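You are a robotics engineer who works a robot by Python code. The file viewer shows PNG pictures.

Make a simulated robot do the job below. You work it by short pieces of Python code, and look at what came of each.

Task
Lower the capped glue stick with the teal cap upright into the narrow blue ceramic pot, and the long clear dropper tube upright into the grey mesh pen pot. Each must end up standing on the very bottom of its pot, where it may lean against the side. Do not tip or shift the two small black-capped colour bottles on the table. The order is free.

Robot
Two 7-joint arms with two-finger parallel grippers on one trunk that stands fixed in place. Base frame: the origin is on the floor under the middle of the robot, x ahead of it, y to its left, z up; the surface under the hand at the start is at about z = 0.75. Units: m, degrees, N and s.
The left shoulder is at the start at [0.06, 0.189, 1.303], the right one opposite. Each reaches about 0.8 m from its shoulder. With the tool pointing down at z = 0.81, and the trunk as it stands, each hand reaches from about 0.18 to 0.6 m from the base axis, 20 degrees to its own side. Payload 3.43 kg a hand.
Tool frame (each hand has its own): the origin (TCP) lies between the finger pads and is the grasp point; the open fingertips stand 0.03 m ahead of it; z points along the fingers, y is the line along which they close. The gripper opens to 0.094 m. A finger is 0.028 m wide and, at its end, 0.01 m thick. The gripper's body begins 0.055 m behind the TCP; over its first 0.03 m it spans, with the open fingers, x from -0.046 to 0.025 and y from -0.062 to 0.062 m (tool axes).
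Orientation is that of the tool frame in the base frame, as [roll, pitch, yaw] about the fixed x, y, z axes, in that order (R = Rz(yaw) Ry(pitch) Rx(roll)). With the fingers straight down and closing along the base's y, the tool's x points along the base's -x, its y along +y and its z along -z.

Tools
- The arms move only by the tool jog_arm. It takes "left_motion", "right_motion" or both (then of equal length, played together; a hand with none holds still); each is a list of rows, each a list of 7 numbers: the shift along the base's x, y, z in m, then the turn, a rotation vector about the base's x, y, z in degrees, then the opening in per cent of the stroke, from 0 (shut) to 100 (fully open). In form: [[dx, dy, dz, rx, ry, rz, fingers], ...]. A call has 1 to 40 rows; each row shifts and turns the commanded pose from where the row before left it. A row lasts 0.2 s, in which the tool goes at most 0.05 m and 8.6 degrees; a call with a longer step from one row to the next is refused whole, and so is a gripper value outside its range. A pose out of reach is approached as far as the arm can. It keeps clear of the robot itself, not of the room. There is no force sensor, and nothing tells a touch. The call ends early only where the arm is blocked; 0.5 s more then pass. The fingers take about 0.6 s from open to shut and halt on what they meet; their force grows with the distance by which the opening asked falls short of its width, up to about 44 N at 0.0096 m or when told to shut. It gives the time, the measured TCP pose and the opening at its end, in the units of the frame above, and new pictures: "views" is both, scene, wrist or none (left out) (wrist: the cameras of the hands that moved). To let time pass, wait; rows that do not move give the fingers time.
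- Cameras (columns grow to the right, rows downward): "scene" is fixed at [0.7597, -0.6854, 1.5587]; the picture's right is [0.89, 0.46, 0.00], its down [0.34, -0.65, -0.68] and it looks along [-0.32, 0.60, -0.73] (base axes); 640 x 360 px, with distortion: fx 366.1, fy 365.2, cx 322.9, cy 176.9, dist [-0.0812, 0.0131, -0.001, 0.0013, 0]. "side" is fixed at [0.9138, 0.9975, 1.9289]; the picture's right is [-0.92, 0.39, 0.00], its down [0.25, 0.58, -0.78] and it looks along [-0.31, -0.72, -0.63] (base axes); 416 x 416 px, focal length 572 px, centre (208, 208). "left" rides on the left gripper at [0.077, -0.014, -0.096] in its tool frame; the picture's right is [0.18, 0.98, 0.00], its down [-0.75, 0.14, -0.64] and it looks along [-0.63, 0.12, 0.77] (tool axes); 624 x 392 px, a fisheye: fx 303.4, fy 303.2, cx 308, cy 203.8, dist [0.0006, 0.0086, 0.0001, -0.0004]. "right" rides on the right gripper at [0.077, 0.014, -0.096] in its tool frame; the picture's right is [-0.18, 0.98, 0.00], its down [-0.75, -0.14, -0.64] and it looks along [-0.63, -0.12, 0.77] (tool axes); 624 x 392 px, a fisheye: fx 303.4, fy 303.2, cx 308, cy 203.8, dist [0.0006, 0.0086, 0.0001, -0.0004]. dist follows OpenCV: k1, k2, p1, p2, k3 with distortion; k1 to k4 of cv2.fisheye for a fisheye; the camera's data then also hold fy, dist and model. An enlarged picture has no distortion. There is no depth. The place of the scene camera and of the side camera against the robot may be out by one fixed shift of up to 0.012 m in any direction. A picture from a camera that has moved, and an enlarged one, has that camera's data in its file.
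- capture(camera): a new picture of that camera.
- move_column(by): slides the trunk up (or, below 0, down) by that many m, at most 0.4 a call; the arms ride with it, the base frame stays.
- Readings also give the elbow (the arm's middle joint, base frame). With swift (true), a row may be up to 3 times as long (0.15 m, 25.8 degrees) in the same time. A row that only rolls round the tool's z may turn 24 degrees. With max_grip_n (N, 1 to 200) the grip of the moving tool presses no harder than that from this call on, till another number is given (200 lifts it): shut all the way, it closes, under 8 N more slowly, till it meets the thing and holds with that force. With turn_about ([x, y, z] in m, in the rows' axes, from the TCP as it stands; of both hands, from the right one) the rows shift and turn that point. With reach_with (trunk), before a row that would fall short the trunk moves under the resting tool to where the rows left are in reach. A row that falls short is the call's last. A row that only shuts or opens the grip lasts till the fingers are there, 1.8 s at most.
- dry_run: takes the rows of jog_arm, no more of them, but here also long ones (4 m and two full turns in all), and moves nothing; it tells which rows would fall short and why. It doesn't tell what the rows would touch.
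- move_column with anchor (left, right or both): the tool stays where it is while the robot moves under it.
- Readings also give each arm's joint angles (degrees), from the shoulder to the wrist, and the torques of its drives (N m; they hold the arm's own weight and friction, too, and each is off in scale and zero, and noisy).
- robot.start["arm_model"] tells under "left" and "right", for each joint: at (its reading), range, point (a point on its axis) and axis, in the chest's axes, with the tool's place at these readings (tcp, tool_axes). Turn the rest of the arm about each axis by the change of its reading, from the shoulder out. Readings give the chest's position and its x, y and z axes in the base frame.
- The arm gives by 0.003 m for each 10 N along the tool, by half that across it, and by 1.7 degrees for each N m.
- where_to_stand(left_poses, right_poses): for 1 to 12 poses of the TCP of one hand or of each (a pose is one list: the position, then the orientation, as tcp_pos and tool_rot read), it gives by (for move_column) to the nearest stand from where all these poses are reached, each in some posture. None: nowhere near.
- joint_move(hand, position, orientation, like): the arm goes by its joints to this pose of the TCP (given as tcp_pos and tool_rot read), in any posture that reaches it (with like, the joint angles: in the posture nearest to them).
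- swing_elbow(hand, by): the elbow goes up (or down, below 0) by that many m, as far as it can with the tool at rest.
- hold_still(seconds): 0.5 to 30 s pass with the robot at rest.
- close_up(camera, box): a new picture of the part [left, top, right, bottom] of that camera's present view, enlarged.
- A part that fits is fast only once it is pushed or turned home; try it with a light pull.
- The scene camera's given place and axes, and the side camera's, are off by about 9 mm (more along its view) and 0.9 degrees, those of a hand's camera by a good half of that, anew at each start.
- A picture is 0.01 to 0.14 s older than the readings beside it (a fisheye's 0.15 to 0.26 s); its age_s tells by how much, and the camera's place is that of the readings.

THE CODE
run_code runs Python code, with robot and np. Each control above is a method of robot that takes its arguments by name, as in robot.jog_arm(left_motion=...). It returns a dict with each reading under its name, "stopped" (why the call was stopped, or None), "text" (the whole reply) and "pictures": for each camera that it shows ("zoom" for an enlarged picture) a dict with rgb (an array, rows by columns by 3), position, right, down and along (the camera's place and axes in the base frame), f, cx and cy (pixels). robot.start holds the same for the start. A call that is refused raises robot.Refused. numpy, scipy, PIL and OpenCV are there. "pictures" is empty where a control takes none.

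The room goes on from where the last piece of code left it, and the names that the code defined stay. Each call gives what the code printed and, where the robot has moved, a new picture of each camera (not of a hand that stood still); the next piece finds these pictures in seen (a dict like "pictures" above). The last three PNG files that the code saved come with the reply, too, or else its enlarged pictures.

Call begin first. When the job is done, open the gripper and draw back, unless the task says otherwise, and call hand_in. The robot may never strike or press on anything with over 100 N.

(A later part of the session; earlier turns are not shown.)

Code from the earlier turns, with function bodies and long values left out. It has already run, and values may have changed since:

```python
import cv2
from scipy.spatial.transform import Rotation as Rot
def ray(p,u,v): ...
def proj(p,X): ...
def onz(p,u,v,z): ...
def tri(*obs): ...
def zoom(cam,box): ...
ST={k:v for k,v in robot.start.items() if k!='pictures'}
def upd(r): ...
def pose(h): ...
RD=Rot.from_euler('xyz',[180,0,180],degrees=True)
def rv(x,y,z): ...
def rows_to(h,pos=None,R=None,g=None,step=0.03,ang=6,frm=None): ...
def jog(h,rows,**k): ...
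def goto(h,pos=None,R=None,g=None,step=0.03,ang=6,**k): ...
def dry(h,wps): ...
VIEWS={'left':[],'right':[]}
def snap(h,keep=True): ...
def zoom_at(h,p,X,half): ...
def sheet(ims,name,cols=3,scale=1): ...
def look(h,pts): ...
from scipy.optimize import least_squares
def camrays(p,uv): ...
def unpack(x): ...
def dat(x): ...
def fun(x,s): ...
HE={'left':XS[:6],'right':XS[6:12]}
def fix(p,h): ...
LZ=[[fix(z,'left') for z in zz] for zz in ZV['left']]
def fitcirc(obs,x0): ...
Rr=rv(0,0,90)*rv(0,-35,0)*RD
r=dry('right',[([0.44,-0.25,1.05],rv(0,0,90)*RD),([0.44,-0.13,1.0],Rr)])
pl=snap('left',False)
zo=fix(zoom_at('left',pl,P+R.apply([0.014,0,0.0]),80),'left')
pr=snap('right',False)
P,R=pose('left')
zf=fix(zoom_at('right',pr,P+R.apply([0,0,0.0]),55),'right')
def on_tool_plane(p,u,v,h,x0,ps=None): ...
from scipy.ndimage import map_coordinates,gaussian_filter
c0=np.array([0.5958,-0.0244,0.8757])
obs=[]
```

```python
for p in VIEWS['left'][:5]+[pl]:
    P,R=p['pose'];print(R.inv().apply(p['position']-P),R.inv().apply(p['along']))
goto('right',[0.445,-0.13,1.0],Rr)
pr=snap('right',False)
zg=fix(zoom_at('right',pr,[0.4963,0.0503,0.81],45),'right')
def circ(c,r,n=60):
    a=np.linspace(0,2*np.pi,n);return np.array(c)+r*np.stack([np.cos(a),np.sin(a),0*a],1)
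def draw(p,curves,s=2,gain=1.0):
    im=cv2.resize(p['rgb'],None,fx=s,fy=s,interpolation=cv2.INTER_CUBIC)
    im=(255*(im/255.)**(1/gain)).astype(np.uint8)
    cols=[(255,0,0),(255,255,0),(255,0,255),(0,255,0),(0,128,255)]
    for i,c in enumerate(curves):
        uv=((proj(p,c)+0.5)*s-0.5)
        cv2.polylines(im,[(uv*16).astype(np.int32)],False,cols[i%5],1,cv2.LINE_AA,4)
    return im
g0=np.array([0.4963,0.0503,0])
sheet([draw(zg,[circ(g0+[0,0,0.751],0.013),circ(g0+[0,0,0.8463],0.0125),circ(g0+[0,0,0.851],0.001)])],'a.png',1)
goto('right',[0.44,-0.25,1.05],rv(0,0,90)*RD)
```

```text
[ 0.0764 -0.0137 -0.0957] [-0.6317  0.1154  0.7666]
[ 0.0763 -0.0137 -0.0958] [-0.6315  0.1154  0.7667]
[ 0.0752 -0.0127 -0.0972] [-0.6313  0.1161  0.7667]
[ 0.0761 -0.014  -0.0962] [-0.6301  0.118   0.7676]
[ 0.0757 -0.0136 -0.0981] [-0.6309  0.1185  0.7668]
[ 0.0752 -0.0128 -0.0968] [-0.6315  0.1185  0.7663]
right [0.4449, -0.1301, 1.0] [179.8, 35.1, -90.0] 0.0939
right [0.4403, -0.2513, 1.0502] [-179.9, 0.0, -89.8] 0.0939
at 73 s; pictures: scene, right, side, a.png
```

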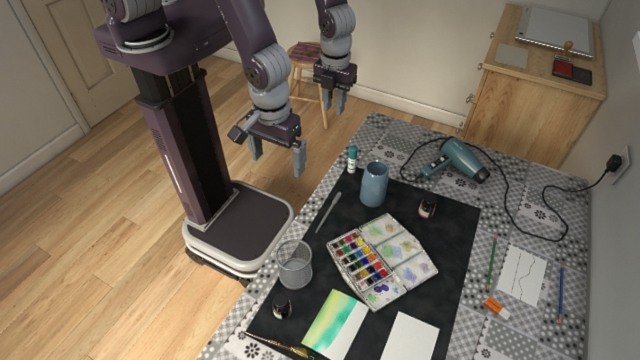

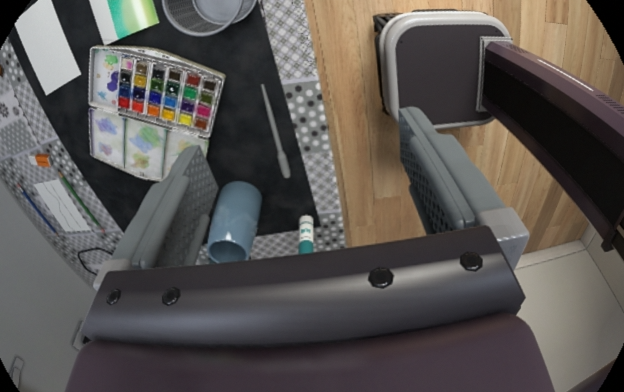

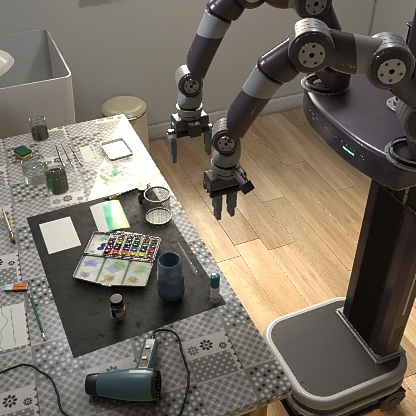

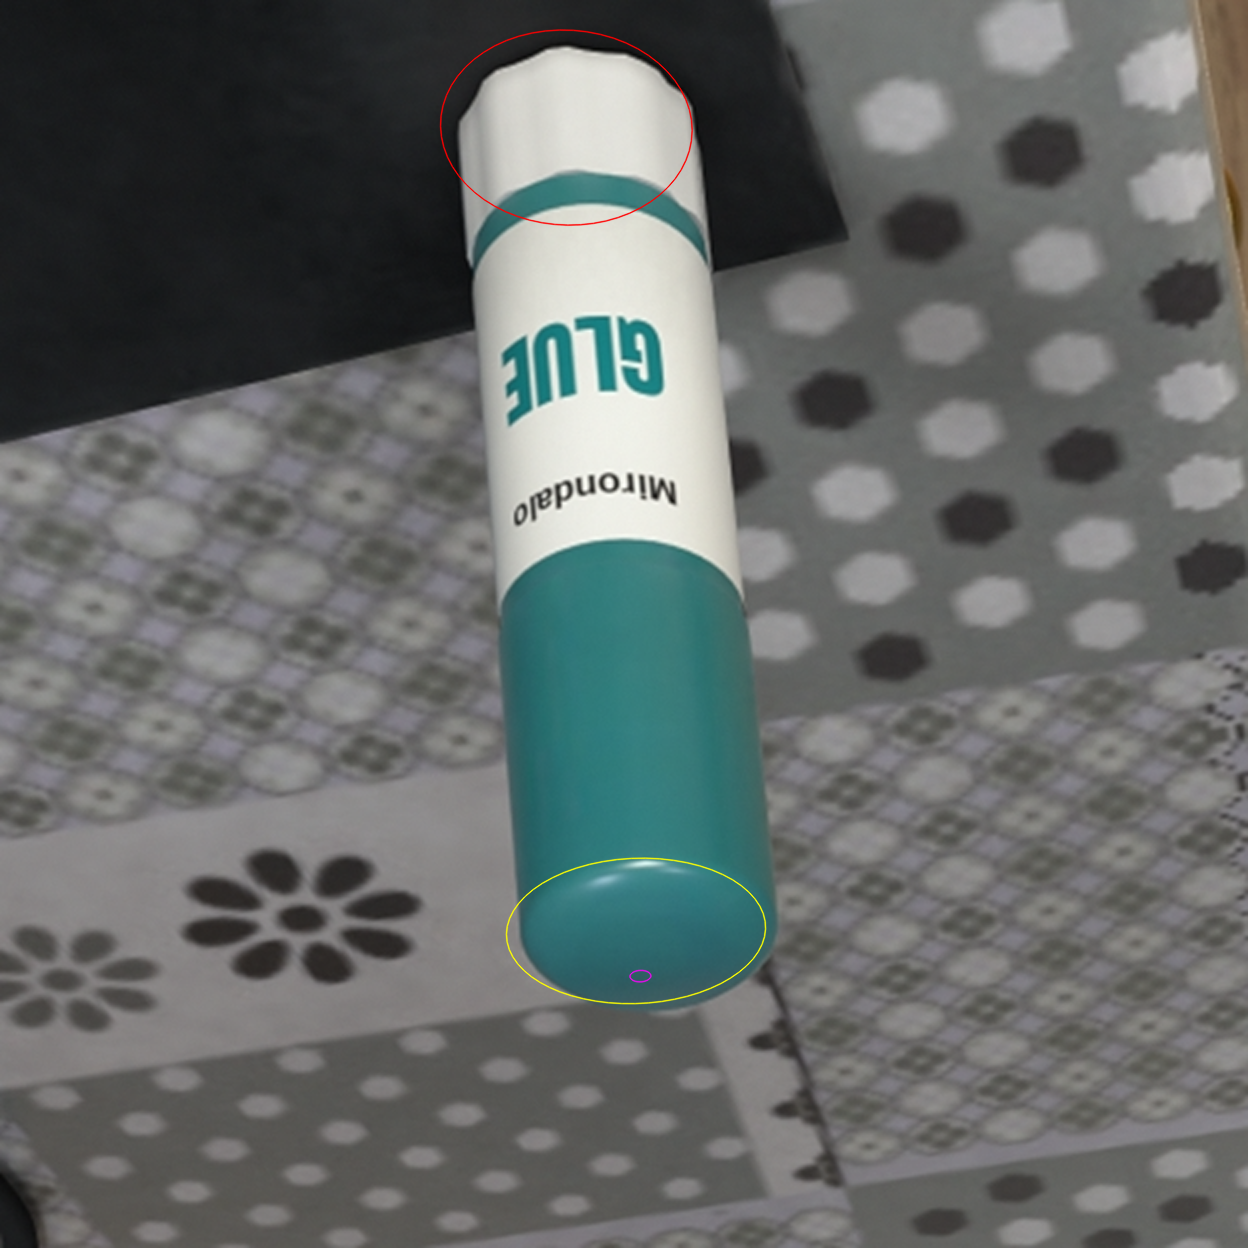

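```python
TC={}
for h in('left','right'):
    ps=[];Rs=[]
    for p in VIEWS[h]:
        P,R=p['pose'];ps.append(R.inv().apply(p['position']-P))
        Rs.append(R.inv()*Rot.from_matrix(np.array([p['right'],p['down'],p['along']]).T))
    TC[h]=(np.mean(ps,0),Rot.concatenate(Rs).mean());print(h,TC[h][0],np.std(ps,0))
def totool(z,full,h):
    F=Rot.from_matrix(np.array([full['right'],full['down'],full['along']]).T)
    Q=Rot.from_rotvec(HE[h][3:])*TC[h][1]*F.inv()
    q=dict(z);q['position']=TC[h][0]+HE[h][:3]
    for k in('right','down','along'):q[k]=Q.apply(z[k])
    return q
goto('right',[0.45,-0.30,1.06],rv(0,0,90)*RD)
goto('left',[0.49,0.05,1.0],RD,g=55)
goto('left',[0.496,0.0503,0.895],RD,step=0.02)
pl=snap('left',False)
z=zoom_at('left',pl,[0.496,0.0503,0.85],90);zt=totool(z,pl,'left');zw=fix(z,'left')
sheet([draw(zw,[circ(g0+[0,0,0.751],0.0125),circ(g0+[0,0,0.8463],0.0125),circ(g0+[0,0,0.851],0.001)],gain=1.5)],'a.png',1)
print(ST['left_tcp_pos'],ST['left_finger_gap'])
```

```text
left [ 0.0763 -0.0138 -0.0969] [0.0011 0.0008 0.0012]
right [ 0.0768  0.0133 -0.0959] [0.0007 0.0015 0.0005]
right [0.4513, -0.299, 1.0614] [179.8, 0.0, -90.2] 0.0939
left [0.4915, 0.0492, 0.9997] [-179.7, -0.1, -180.0] 0.0516
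left [0.4956, 0.0494, 0.8953] [180.0, -0.2, 179.9] 0.0516
[0.4955, 0.0495, 0.8957] 0.0516
at 80 s; pictures: scene, right, left, side, a.png
```

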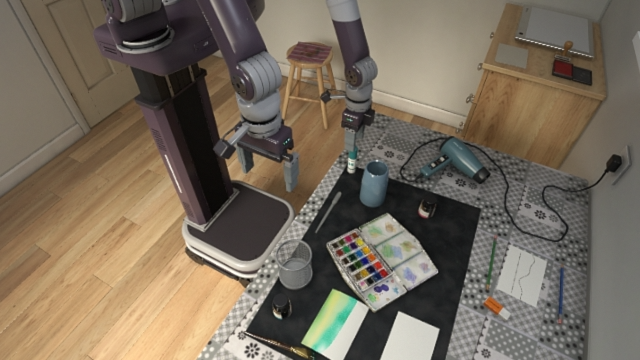

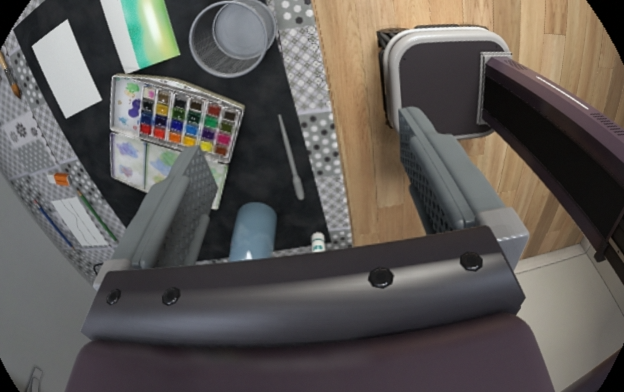

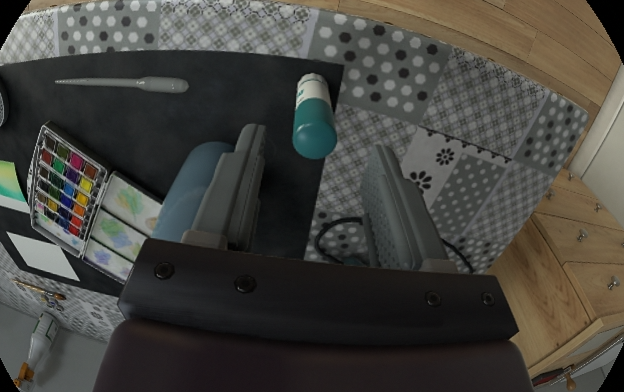

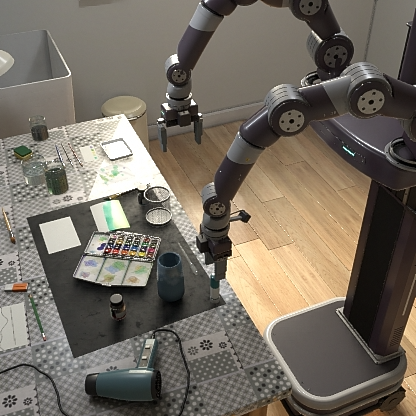

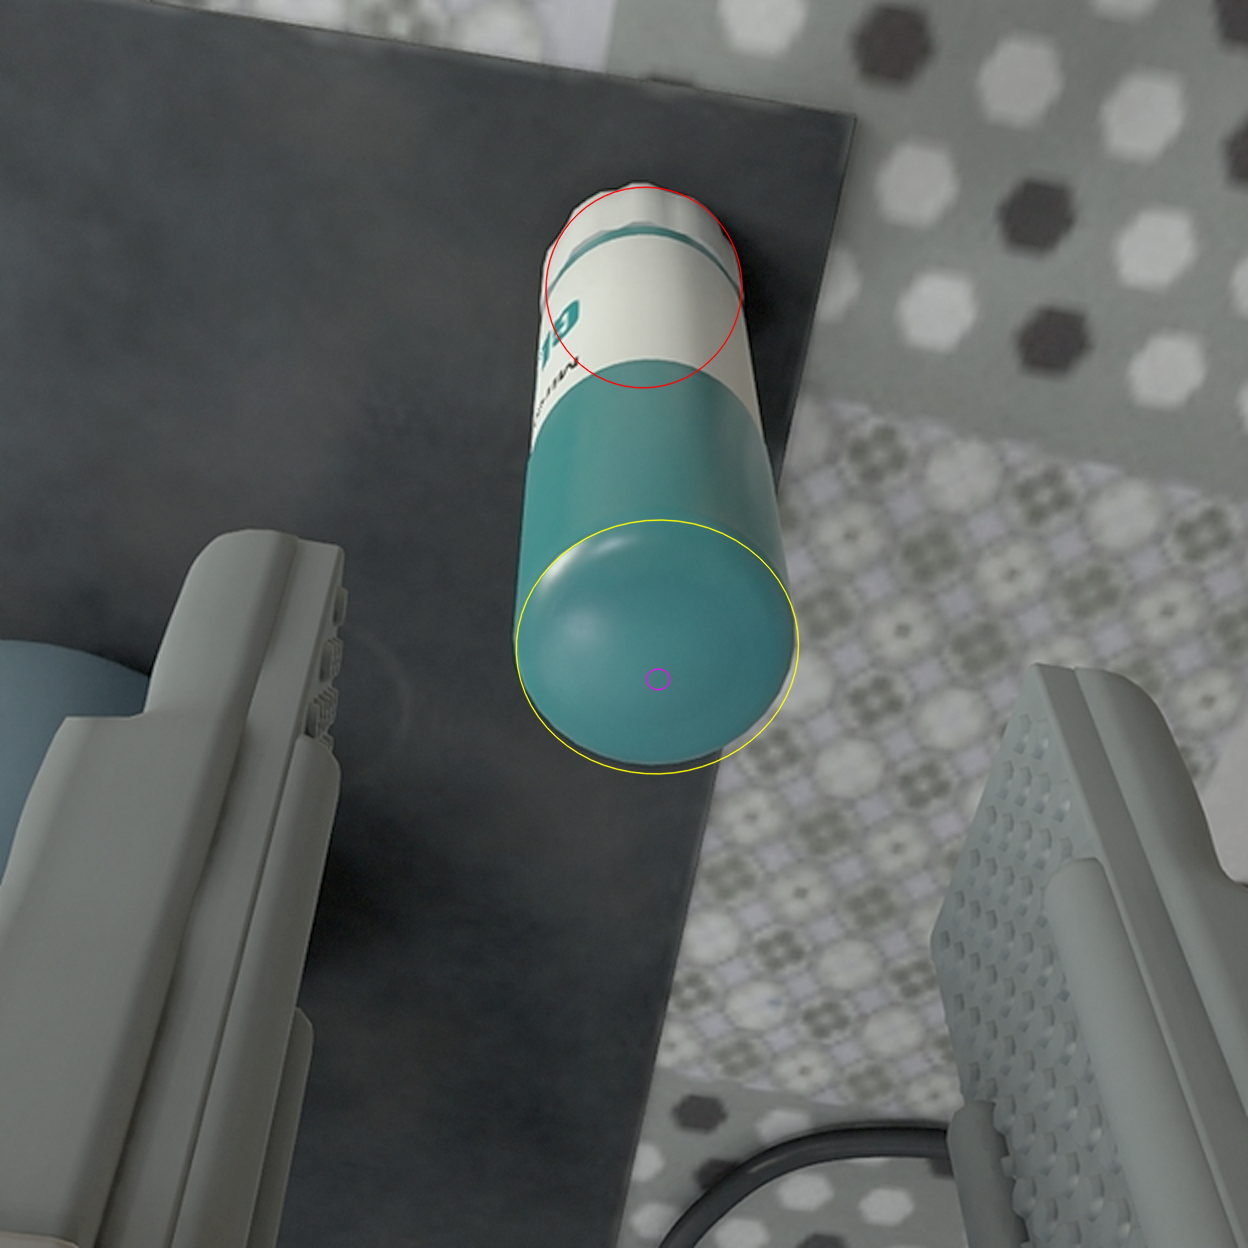

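```python
FT=[]
def fingers(h):
    p=snap(h,False);P,R=pose(h);out=[]
    for s in(-1,1):
        z=zoom_at(h,p,P+R.apply([0.003,s*(ST[h+'_finger_gap']/2+0.004),0.022]),45);out.append(totool(z,p,h))
    return ST[h+'_finger_gap'],out
for g in(100,15):
    jog('left',[[0,0,0,0,0,0,g]]);FT.append(fingers('left'))
jog('left',[[0,0,0,0,0,0,50]])
print([f[0] for f in FT])
sheet([(255*(z['rgb']/255.)**0.7).astype(np.uint8) for f in FT for z in f[1]],'a.png',2)
```

```text
[0.0942, 0.0145]
at 83 s; pictures: scene, left, side, a.png
```

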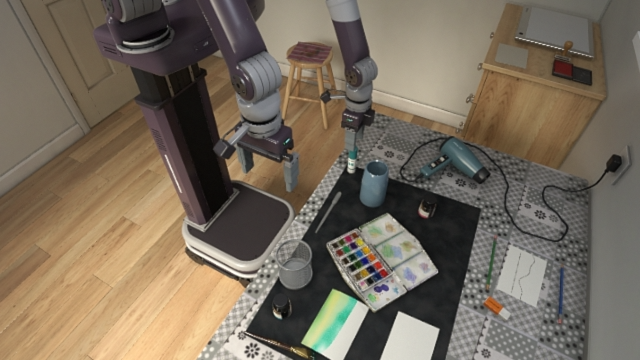

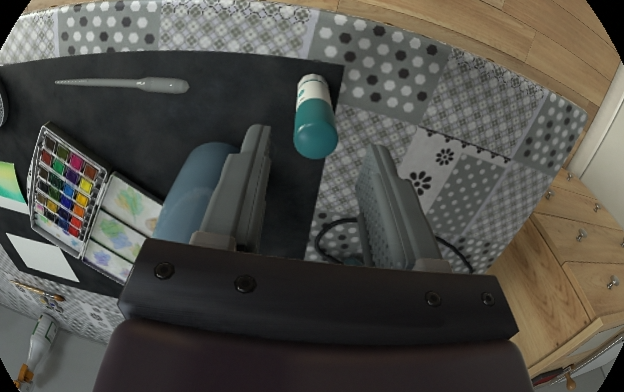

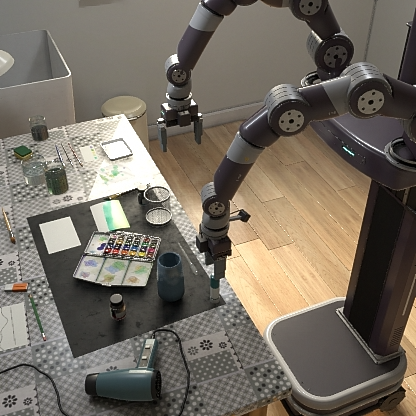

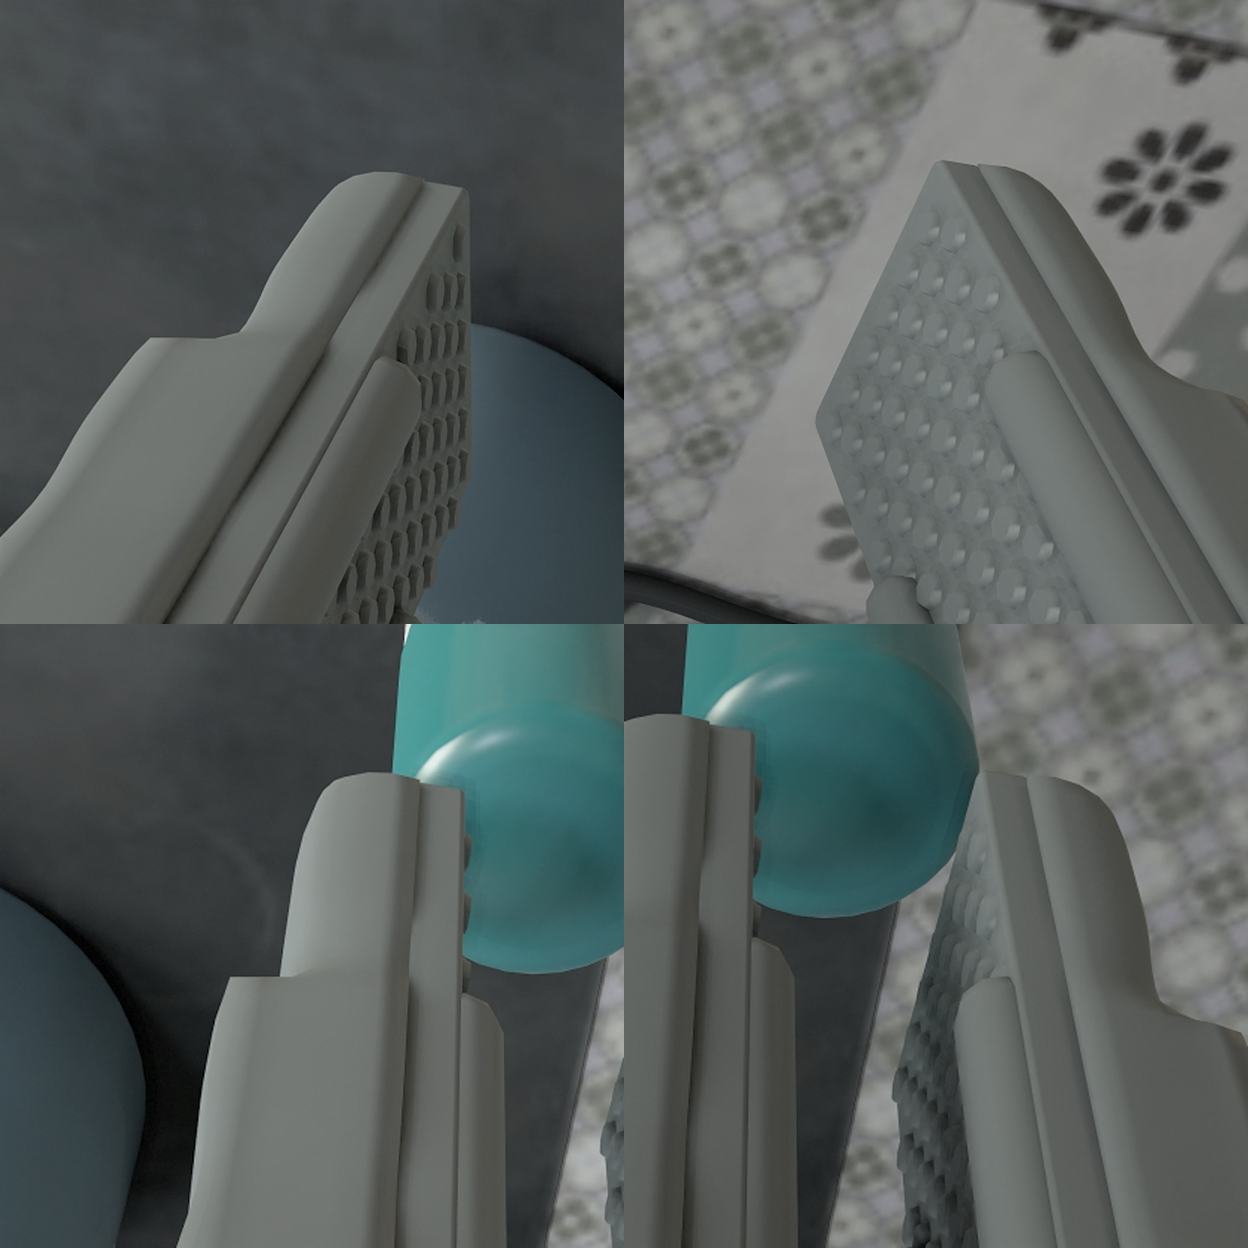

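```python
def shifted(p,dy):
    q=dict(p);q['position']=p['position']-np.array([0,dy,0]);return q
(g1,(a1,b1)),(g2,(a2,b2))=FT
print('minus near',tri((shifted(a1,-g1/2),466,188),(shifted(a2,-g2/2),463,790-624),(shifted(zt,-0.0516/2),343/2,547/2)))
print('plus near',tri((shifted(b1,g1/2),941-624,160),(shifted(b2,g2/2),982-624,770-624),(shifted(zt,0.0516/2),1036/2,662/2)))
print('plus far',tri((shifted(b1,g1/2),816-624,421),(shifted(b2,g2/2),895-624,1066-624),(shifted(zt,0.0516/2),931/2,938/2)))
P,R=pose('left');print(P)
jog('left',[[0.0002,0.0003,-0.0142,0,0,0,50]]*2)
print(ST['left_tcp_pos'])
jog('left',[[0,0,0,0,0,0,34]])
pl=snap('left',False)
z1=zoom_at('left',pl,[0.496,0.0503,0.84],70)
z2=zoom('scene',[330,125,375,180]);z3=zoom('side',[190,245,245,310])
sheet([z1,z2,z3],'a.png',3)
```

```text
minus near (array([0.0139, 0.0005, 0.0294]), [0.0, 0.0, 0.0001])
plus near (array([0.014 , 0.0024, 0.0291]), [0.0, 0.0001, 0.0001])
plus far (array([-0.0125,  0.0019,  0.0285]), [0.0004, 0.0005, 0.0001])
[0.4953 0.0496 0.8965]
[0.4965, 0.05, 0.867]
at 85 s; pictures: scene, left, side, a.png
```

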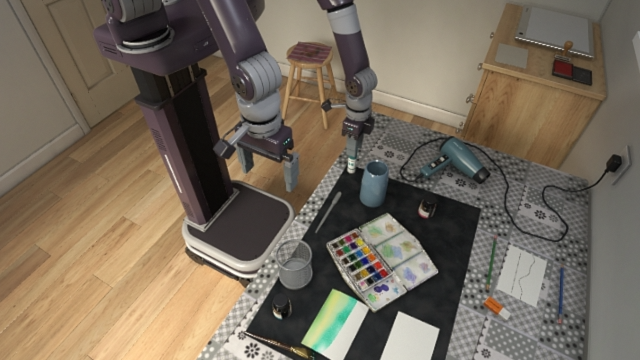

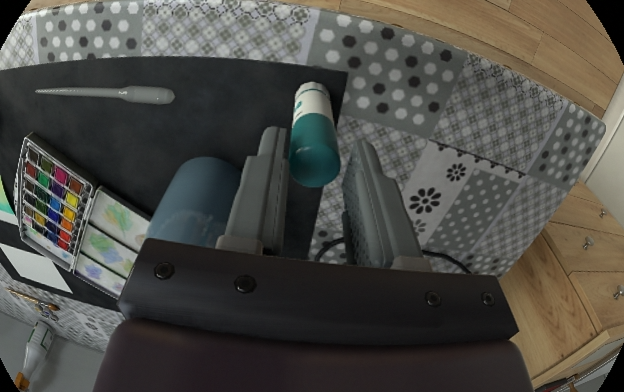

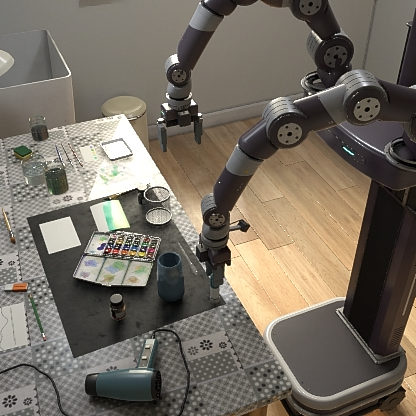

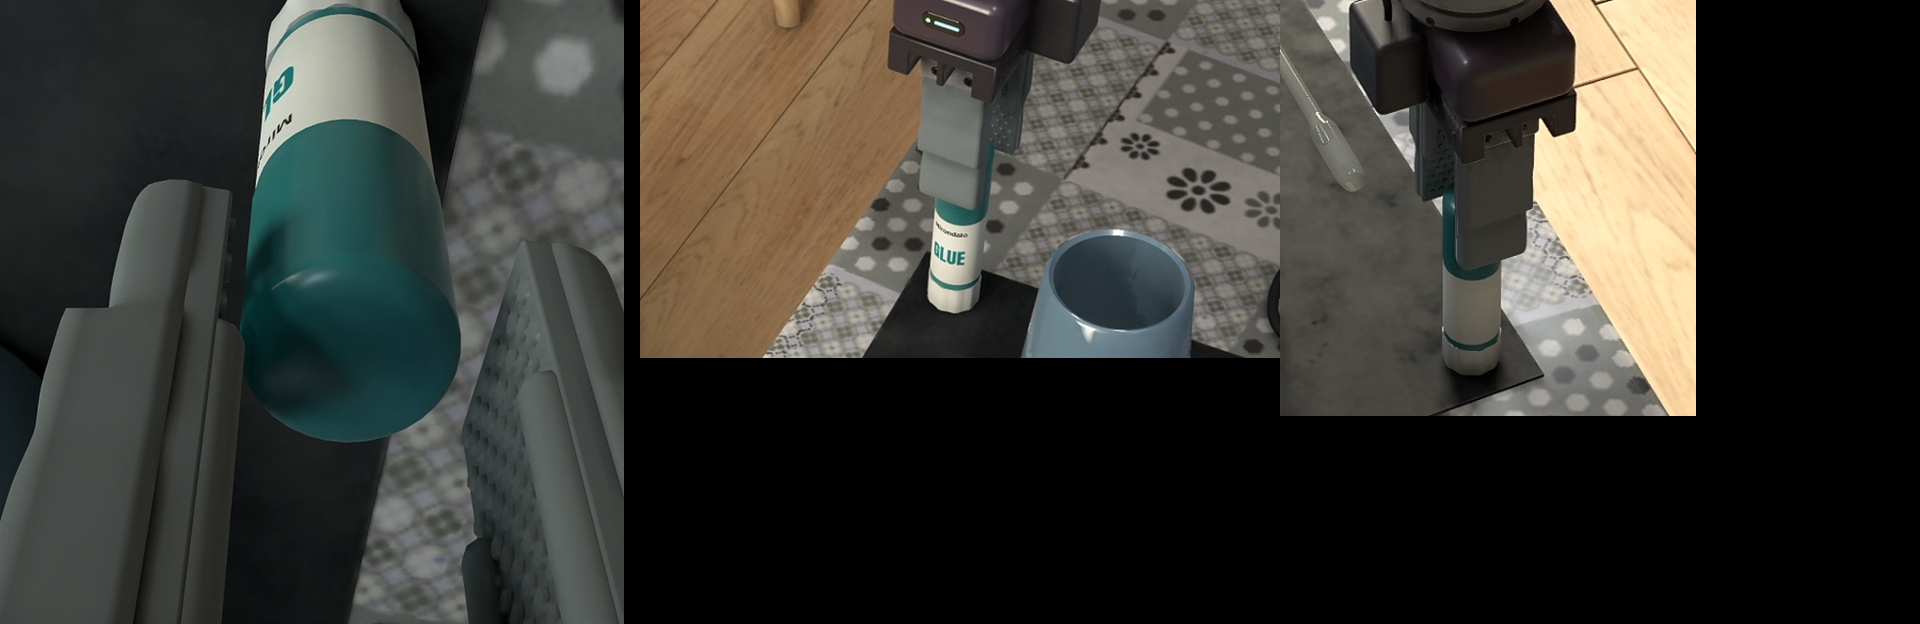

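```python
FC=np.array([0.0007,0.00145,0.029])
jog('left',[[0,0,0,0,0,0,0]],max_grip_n=20)
pl=snap('left',False);print(ST['left_finger_gap'],ST['left_tcp_pos'],ST['left_tool_rot'])
za=totool(zoom('left',[240,70,400,230]),pl,'left')
jog('left',[[0,0,0.005,0,0,0,0]]*4)
pl=snap('left',False);print(ST['left_finger_gap'],ST['left_tcp_pos'])
zb=totool(zoom('left',[240,70,400,230]),pl,'left')
z2=zoom('scene',[330,125,375,180])
sheet([za,zb,z2],'a.png',3)
```

```text
0.0236 [0.4977, 0.0511, 0.8658] [-180.0, -0.3, 179.9]
0.0234 [0.4962, 0.0502, 0.8856]
at 88 s; pictures: scene, left, side, a.png
```

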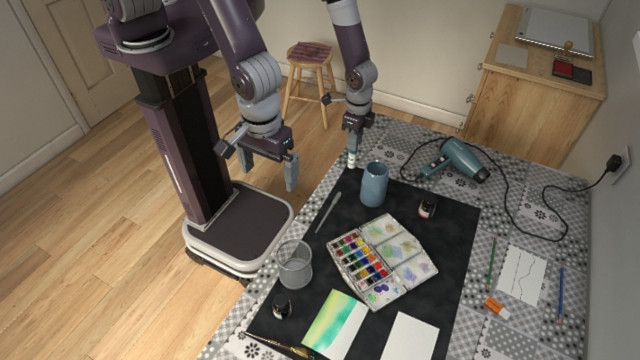

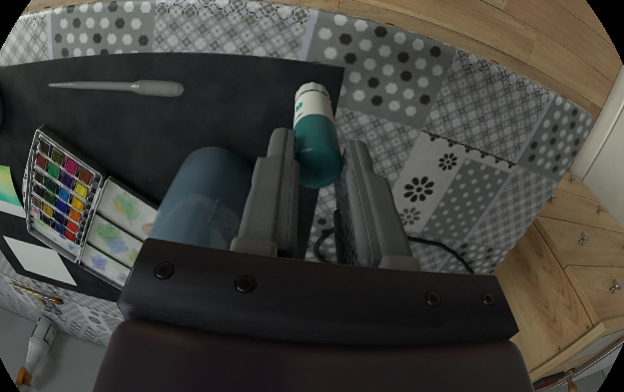

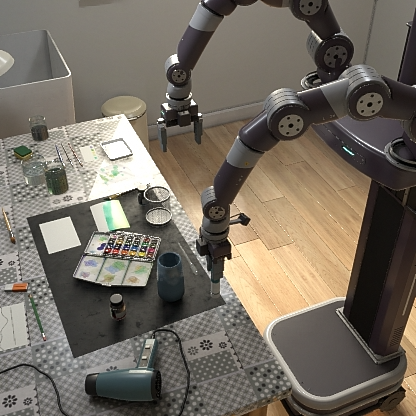

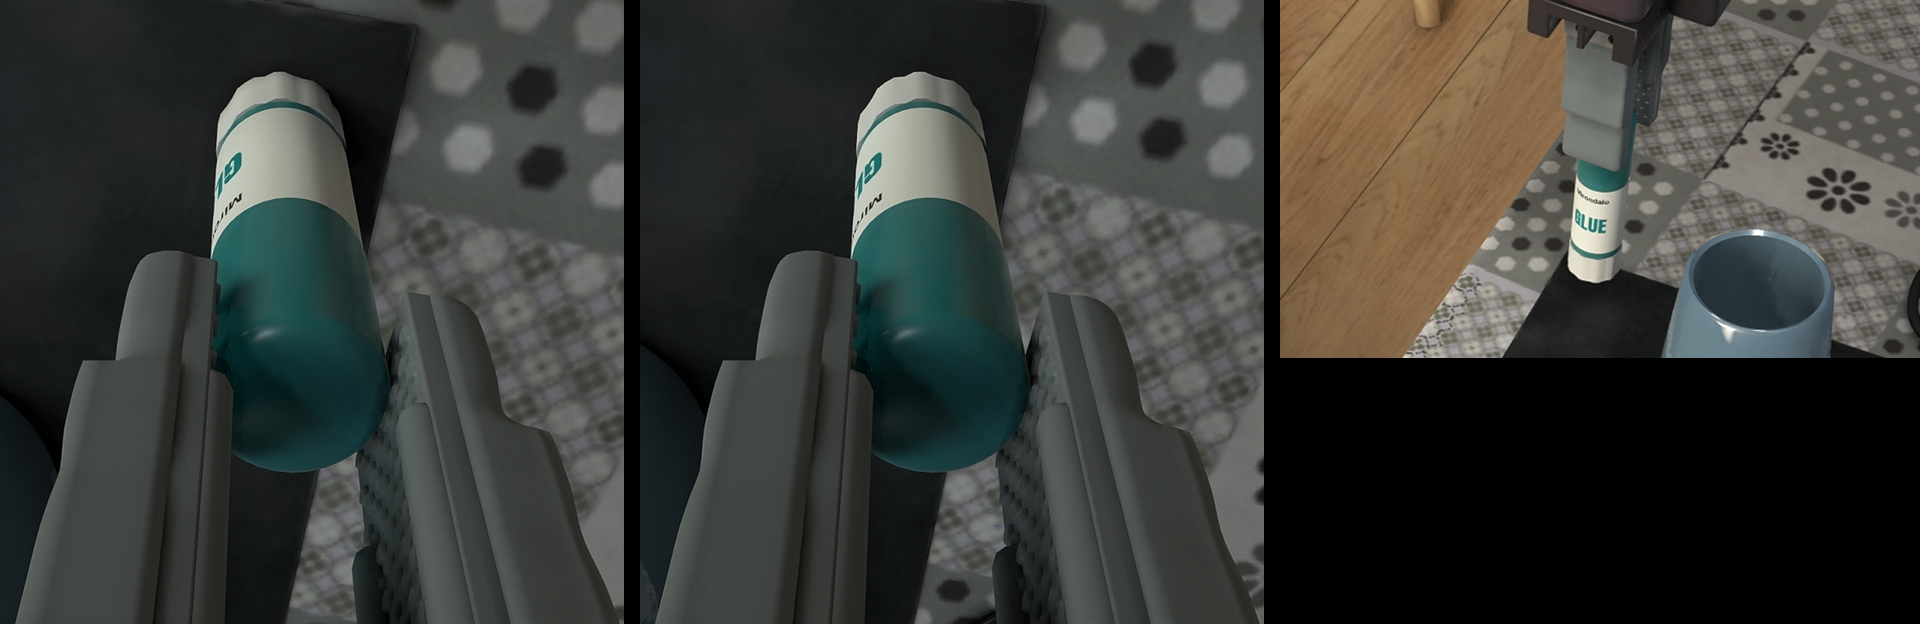

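```python
r=dry('left',[([0.496,0.05,1.012],RD),([0.5957,-0.0243,1.012],RD),([0.5957,-0.0243,0.875],RD)])
if 'every row' in r['text']:
    goto('left',[0.496,0.05,1.012],RD,step=0.015)
    goto('left',[0.5957,-0.0243,1.012],RD,step=0.012)
    print(ST['left_joint angles'],ST['chest position'])
    pl=snap('left',False)
    zb=totool(zoom('left',[240,70,400,230]),pl,'left')
    z2=zoom('scene',[345,110,405,185]);z3=zoom('side',[140,200,210,290])
    sheet([zb,z2,z3],'a.png',3)
```

```text
left hand would fall short: row 2, 3 (row 2: joint 6 at its end (1 is at the shoulder); short by 0.012 m and 0.0 degrees; no clear posture reaches the last pose from here; it does with the tool turned by [0.0, -30.0, 0.0] degrees about the base axes; with reach_with the robot looks for a place from which the rows are in reach)
at 88 s; pictures: scene, side
```

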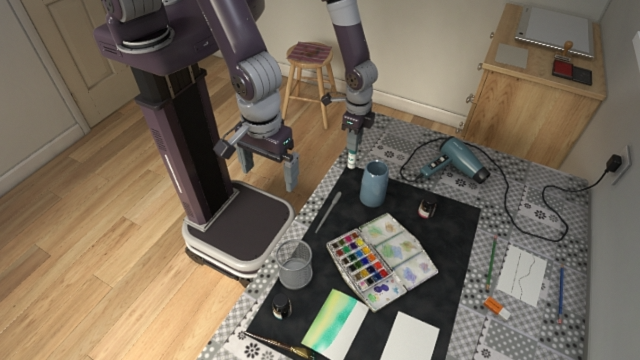

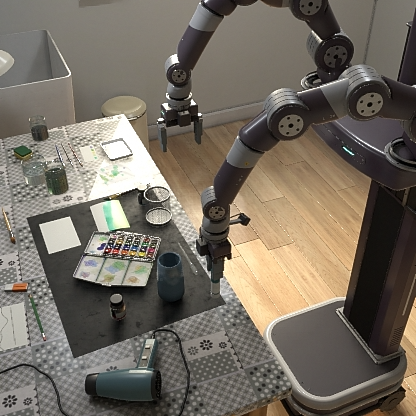

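```python
jog('left',[[0,0,-0.005,0,0,0,0]]*3+[[0,0,-0.0025,0,0,0,0]]*2)
print(ST['left_tcp_pos'])
upd(robot.hold_still(seconds=0.5))
jog('left',[[0,0,0,0,0,0,32]]);jog('left',[[0,0,0,0,0,0,50]])
jog('left',[[0,0,0.02,0,0,0,50]]*4)
print(ST['left_tcp_pos'])
upd(robot.move_column(by=-0.05,anchor='both'))
print(ST['left_tcp_pos'],ST['right_tcp_pos'],ST['chest position'])
RT=rv(0,0,-21.7)*rv(0,-6,0)*RD
zt_=RT.apply([0,0,1]);print(zt_)
def tcp_for(tip): return np.array(tip)-0.03*zt_
r=dry('left',[(tcp_for([0.496,0.05,0.90]),RT),(tcp_for([0.496,0.05,0.838]),RT),(tcp_for([0.496,0.05,0.985]),RT),(tcp_for([0.5957,-0.0243,0.985]),RT),(tcp_for([0.5957,-0.0243,0.845]),RT)])
```

```text
[0.4956, 0.0518, 0.867]
[0.4954, 0.0509, 0.9466]
[0.4974, 0.0505, 0.9458] [0.4514, -0.2989, 1.0612] [0.0025, -0.0008, 1.2596]
[ 0.0971 -0.0386 -0.9945]
every row is in reach
at 94 s; pictures: scene, left, side
```

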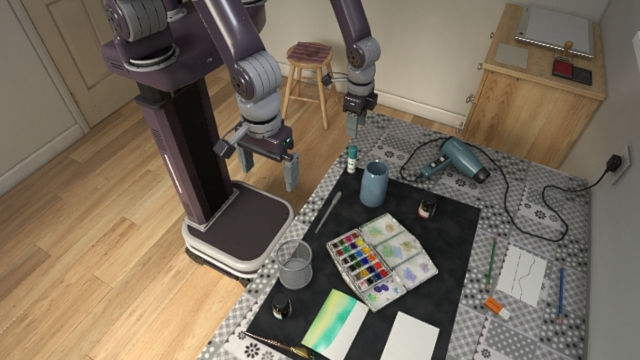

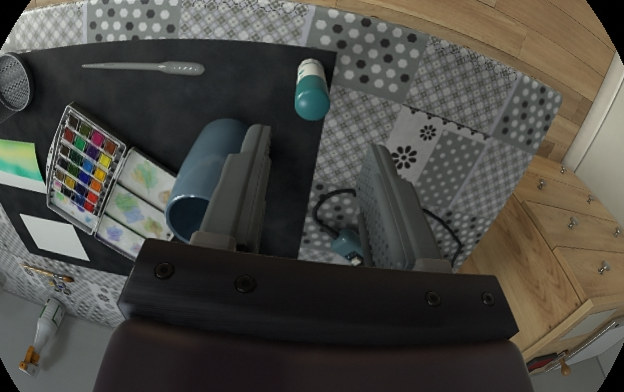

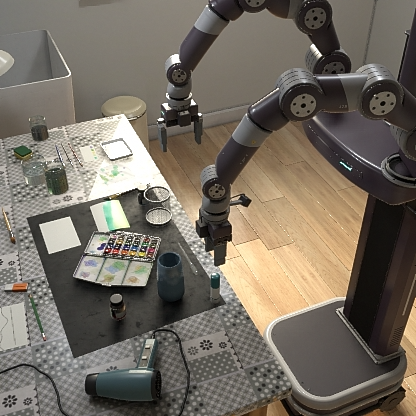

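```python
goto('left',tcp_for([0.496,0.0503,0.90]),RT)
goto('left',tcp_for([0.496,0.0503,0.865]),RT,step=0.012)
pl=snap('left',False)
z=zoom_at('left',pl,[0.496,0.0503,0.83],70);zt=totool(z,pl,'left');zw=fix(z,'left')
sheet([draw(zw,[circ(g0+[0,0,0.751],0.0125),circ(g0+[0,0,0.8455],0.0125),circ(g0+[0,0,0.851],0.001)],s=1.5,gain=1.5)],'a.png',1)
```

```text
left [0.4912, 0.0524, 0.9285] [-179.9, 6.0, 158.3] 0.0466
left [0.4931, 0.0516, 0.8956] [-179.9, 5.9, 158.4] 0.0466
at 97 s; pictures: scene, left, side, a.png
```

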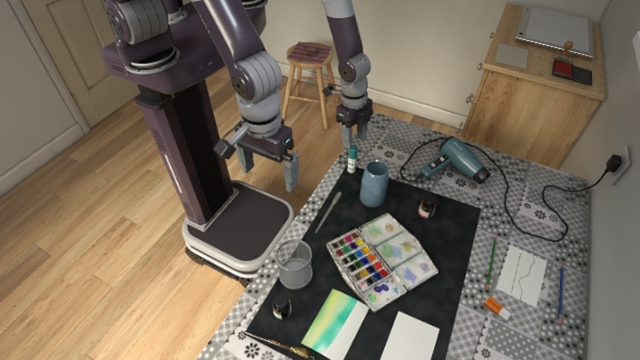

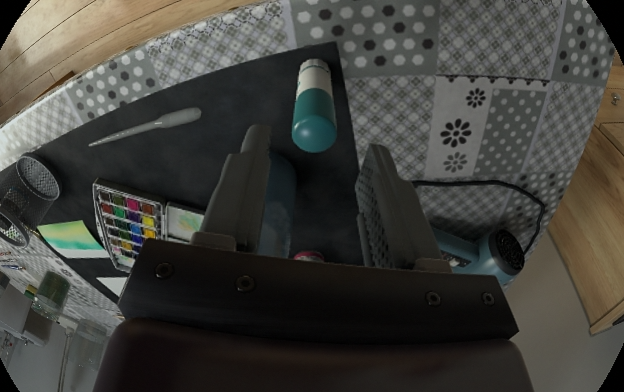

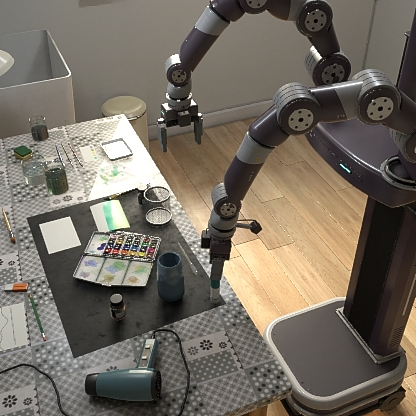

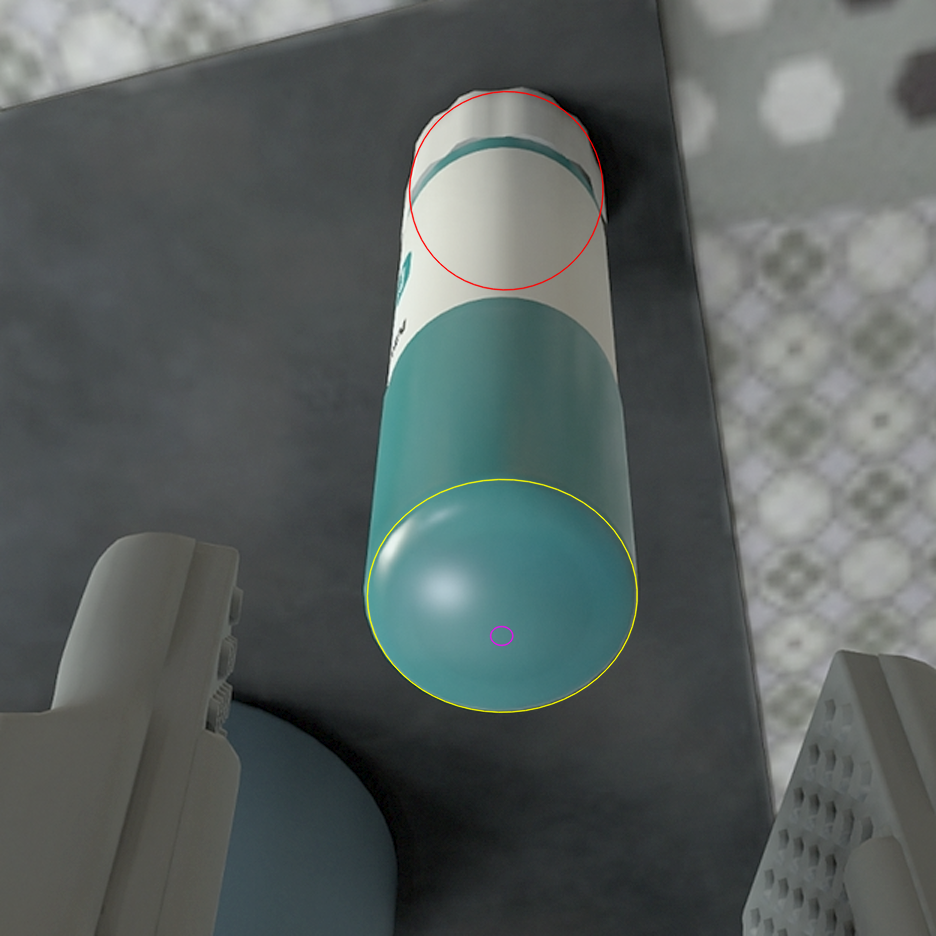

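```python
def tip_world(zw,zt):
    # finger-tip centre in world, consistent with this picture
    A=np.array([zt['right'],zt['down'],zt['along']]);B=np.array([zw['right'],zw['down'],zw['along']])
    return zw['position']+B.T@(A@(FC-zt['position']))
tw=tip_world(zw,zt);print(tw)
d=np.array([0.4961,0.0501,0.8375])-tw;print(d)
jog('left',[[*(d/3),0,0,0,50]]*3)
jog('left',[[0,0,0,0,0,0,33]])
jog('left',[[0,0,0,0,0,0,0]],max_grip_n=25)
pl=snap('left',False);print(ST['left_finger_gap'],ST['left_tcp_pos'],ST['left_tool_rot'])
z=zoom('left',[240,60,400,220]);za=totool(z,pl,'left');tw=tip_world(fix({**z,'pose':pose('left')},'left'),za);print('tip',tw)
jog('left',[[0,0,0.005,0,0,0,0]]*4)
pl=snap('left',False);print(ST['left_finger_gap'],ST['left_tcp_pos'])
zb=totool(zoom('left',[240,60,400,220]),pl,'left')
z2=zoom('scene',[330,125,375,180])
sheet([za,zb,z2],'a.png',3)
```

```text
[0.4954 0.0514 0.8685]
[ 0.0007 -0.0013 -0.031 ]
0.0237 [0.4919, 0.0515, 0.8669] [179.8, 6.3, 158.4]
tip [0.495  0.0513 0.8365]
0.0022 [0.493, 0.0507, 0.8862]
at 102 s; pictures: scene, left, side, a.png
```

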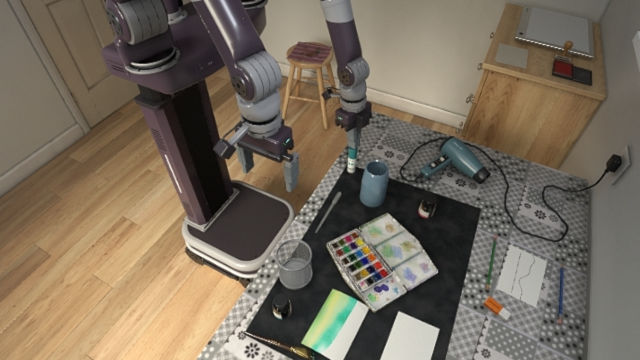

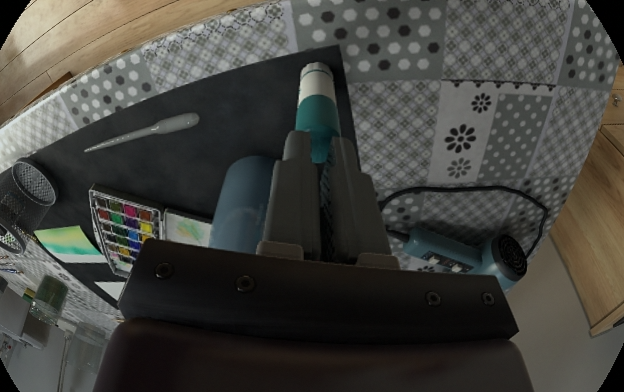

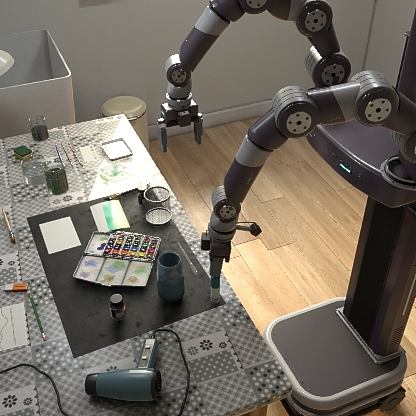

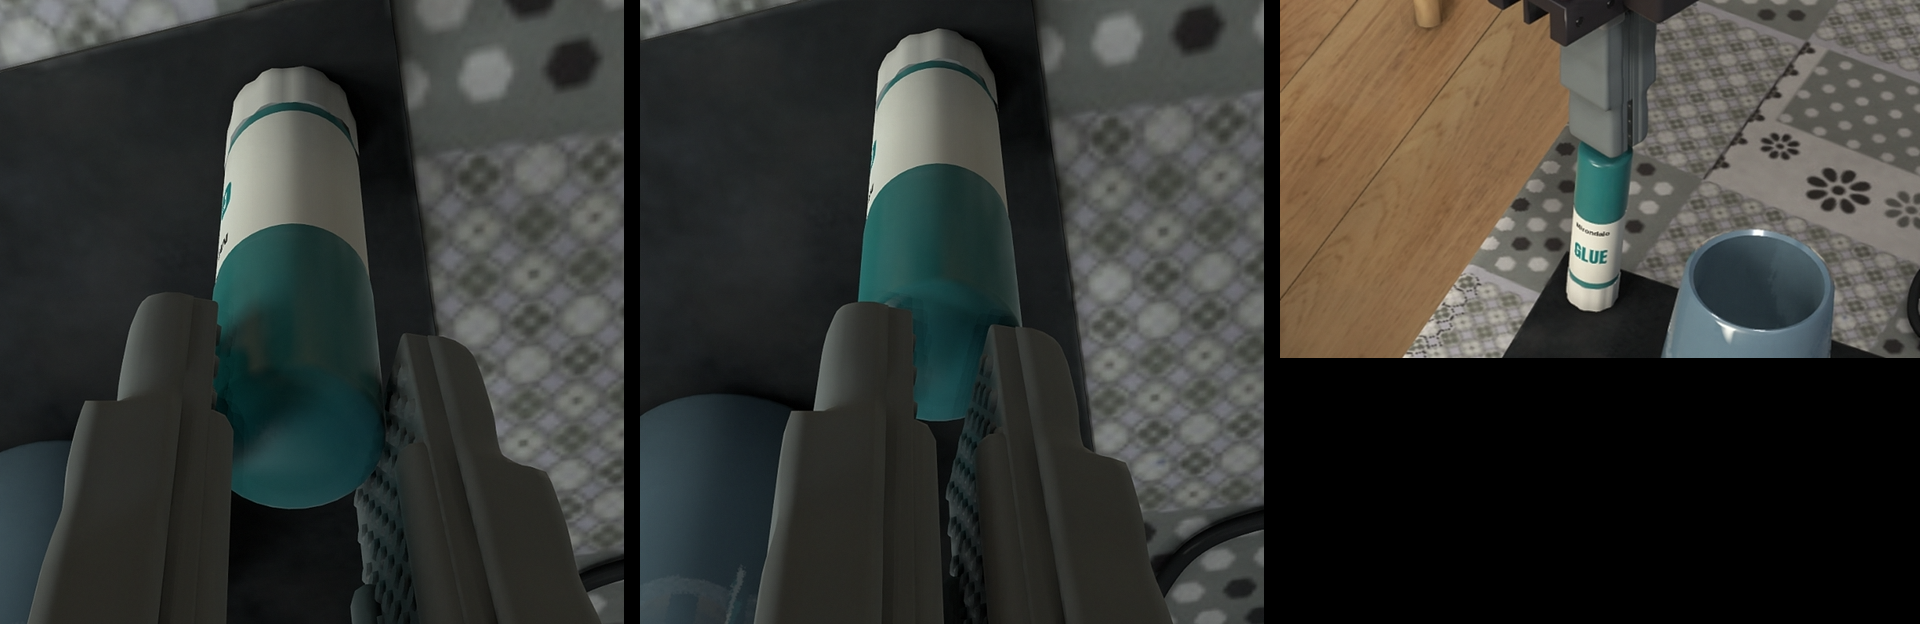

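```python
jog('left',[[0,0,0.005,0,0,0,0]]*2)
jog('left',[[0,0,0,0,0,0,50]])
pl=snap('left',False)
z=zoom_at('left',pl,[0.496,0.0503,0.83],70);zt=totool(z,pl,'left');zw=fix(z,'left')
sheet([draw(zw,[circ(g0+[0,0,0.751],0.0125),circ(g0+[0,0,0.8455],0.0125),circ(g0+[0,0,0.851],0.001)],s=1.5,gain=1.5)],'a.png',1)
tw=tip_world(zw,zt);print(tw,ST['left_tcp_pos'])
```

```text
[0.4961 0.0496 0.8685] [0.4918, 0.0503, 0.8964]
at 105 s; pictures: scene, left, side, a.png
```

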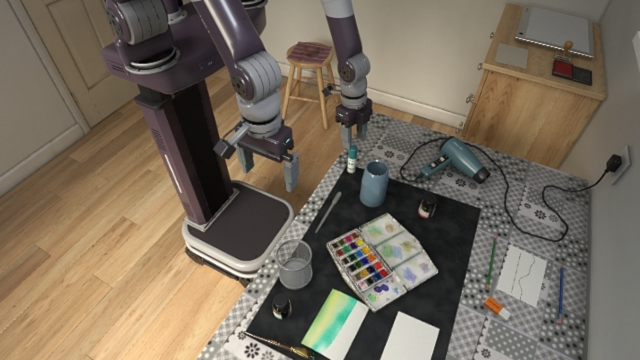

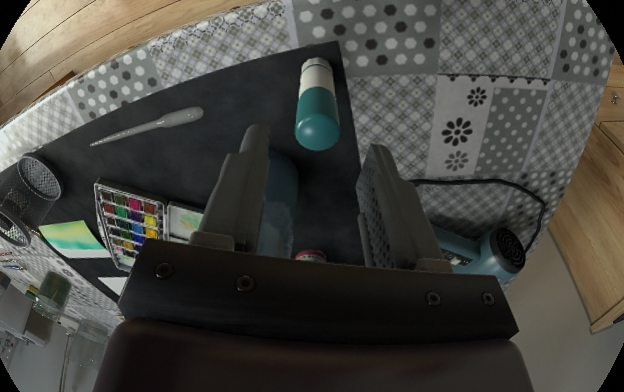

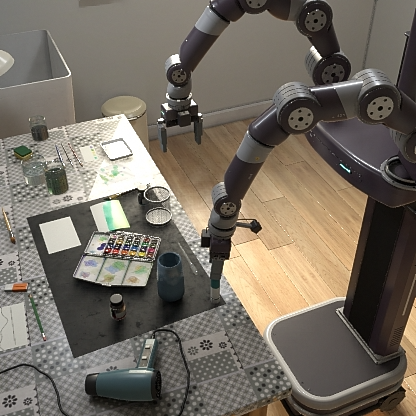

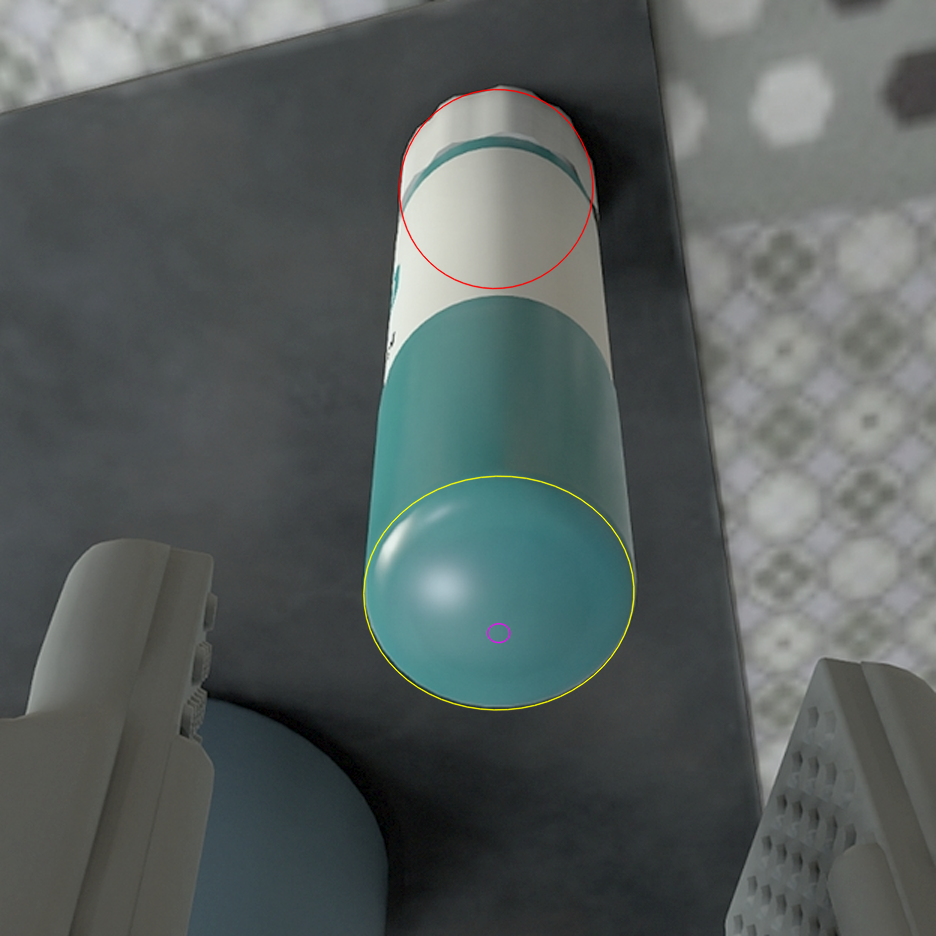

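```python
d=np.array([0.4961,0.0502,0.8315])-tw;print(d)
jog('left',[[*(d/3),0,0,0,50]]*3)
jog('left',[[0,0,0,0,0,0,33]])
jog('left',[[0,0,0,0,0,0,0]],max_grip_n=15)
pl=snap('left',False);print(ST['left_finger_gap'],ST['left_tcp_pos'],ST['left_tool_rot'])
z=zoom('left',[240,60,400,220]);za=totool(z,pl,'left');tw=tip_world(fix({**z,'pose':pose('left')},'left'),za);print('tip',tw)
jog('left',[[0,0,0.003,0,0,0,0]]*2)
pl=snap('left',False);print(ST['left_finger_gap'],ST['left_tcp_pos'])
zb=totool(zoom('left',[240,60,400,220]),pl,'left')
upd(robot.hold_still(seconds=15))
pl=snap('left',False);print(ST['left_finger_gap'],ST['left_tcp_pos'])
zc=totool(zoom('left',[240,60,400,220]),pl,'left')
sheet([za,zb,zc],'a.png',3)
```

```text
[ 0.      0.0006 -0.037 ]
0.0238 [0.4929, 0.0497, 0.8599] [180.0, 5.9, 158.2]
tip [0.4961 0.0506 0.8298]
0.0238 [0.495, 0.0503, 0.8653]
0.0238 [0.495, 0.0503, 0.8651]
at 125 s; pictures: scene, left, side, a.png
```

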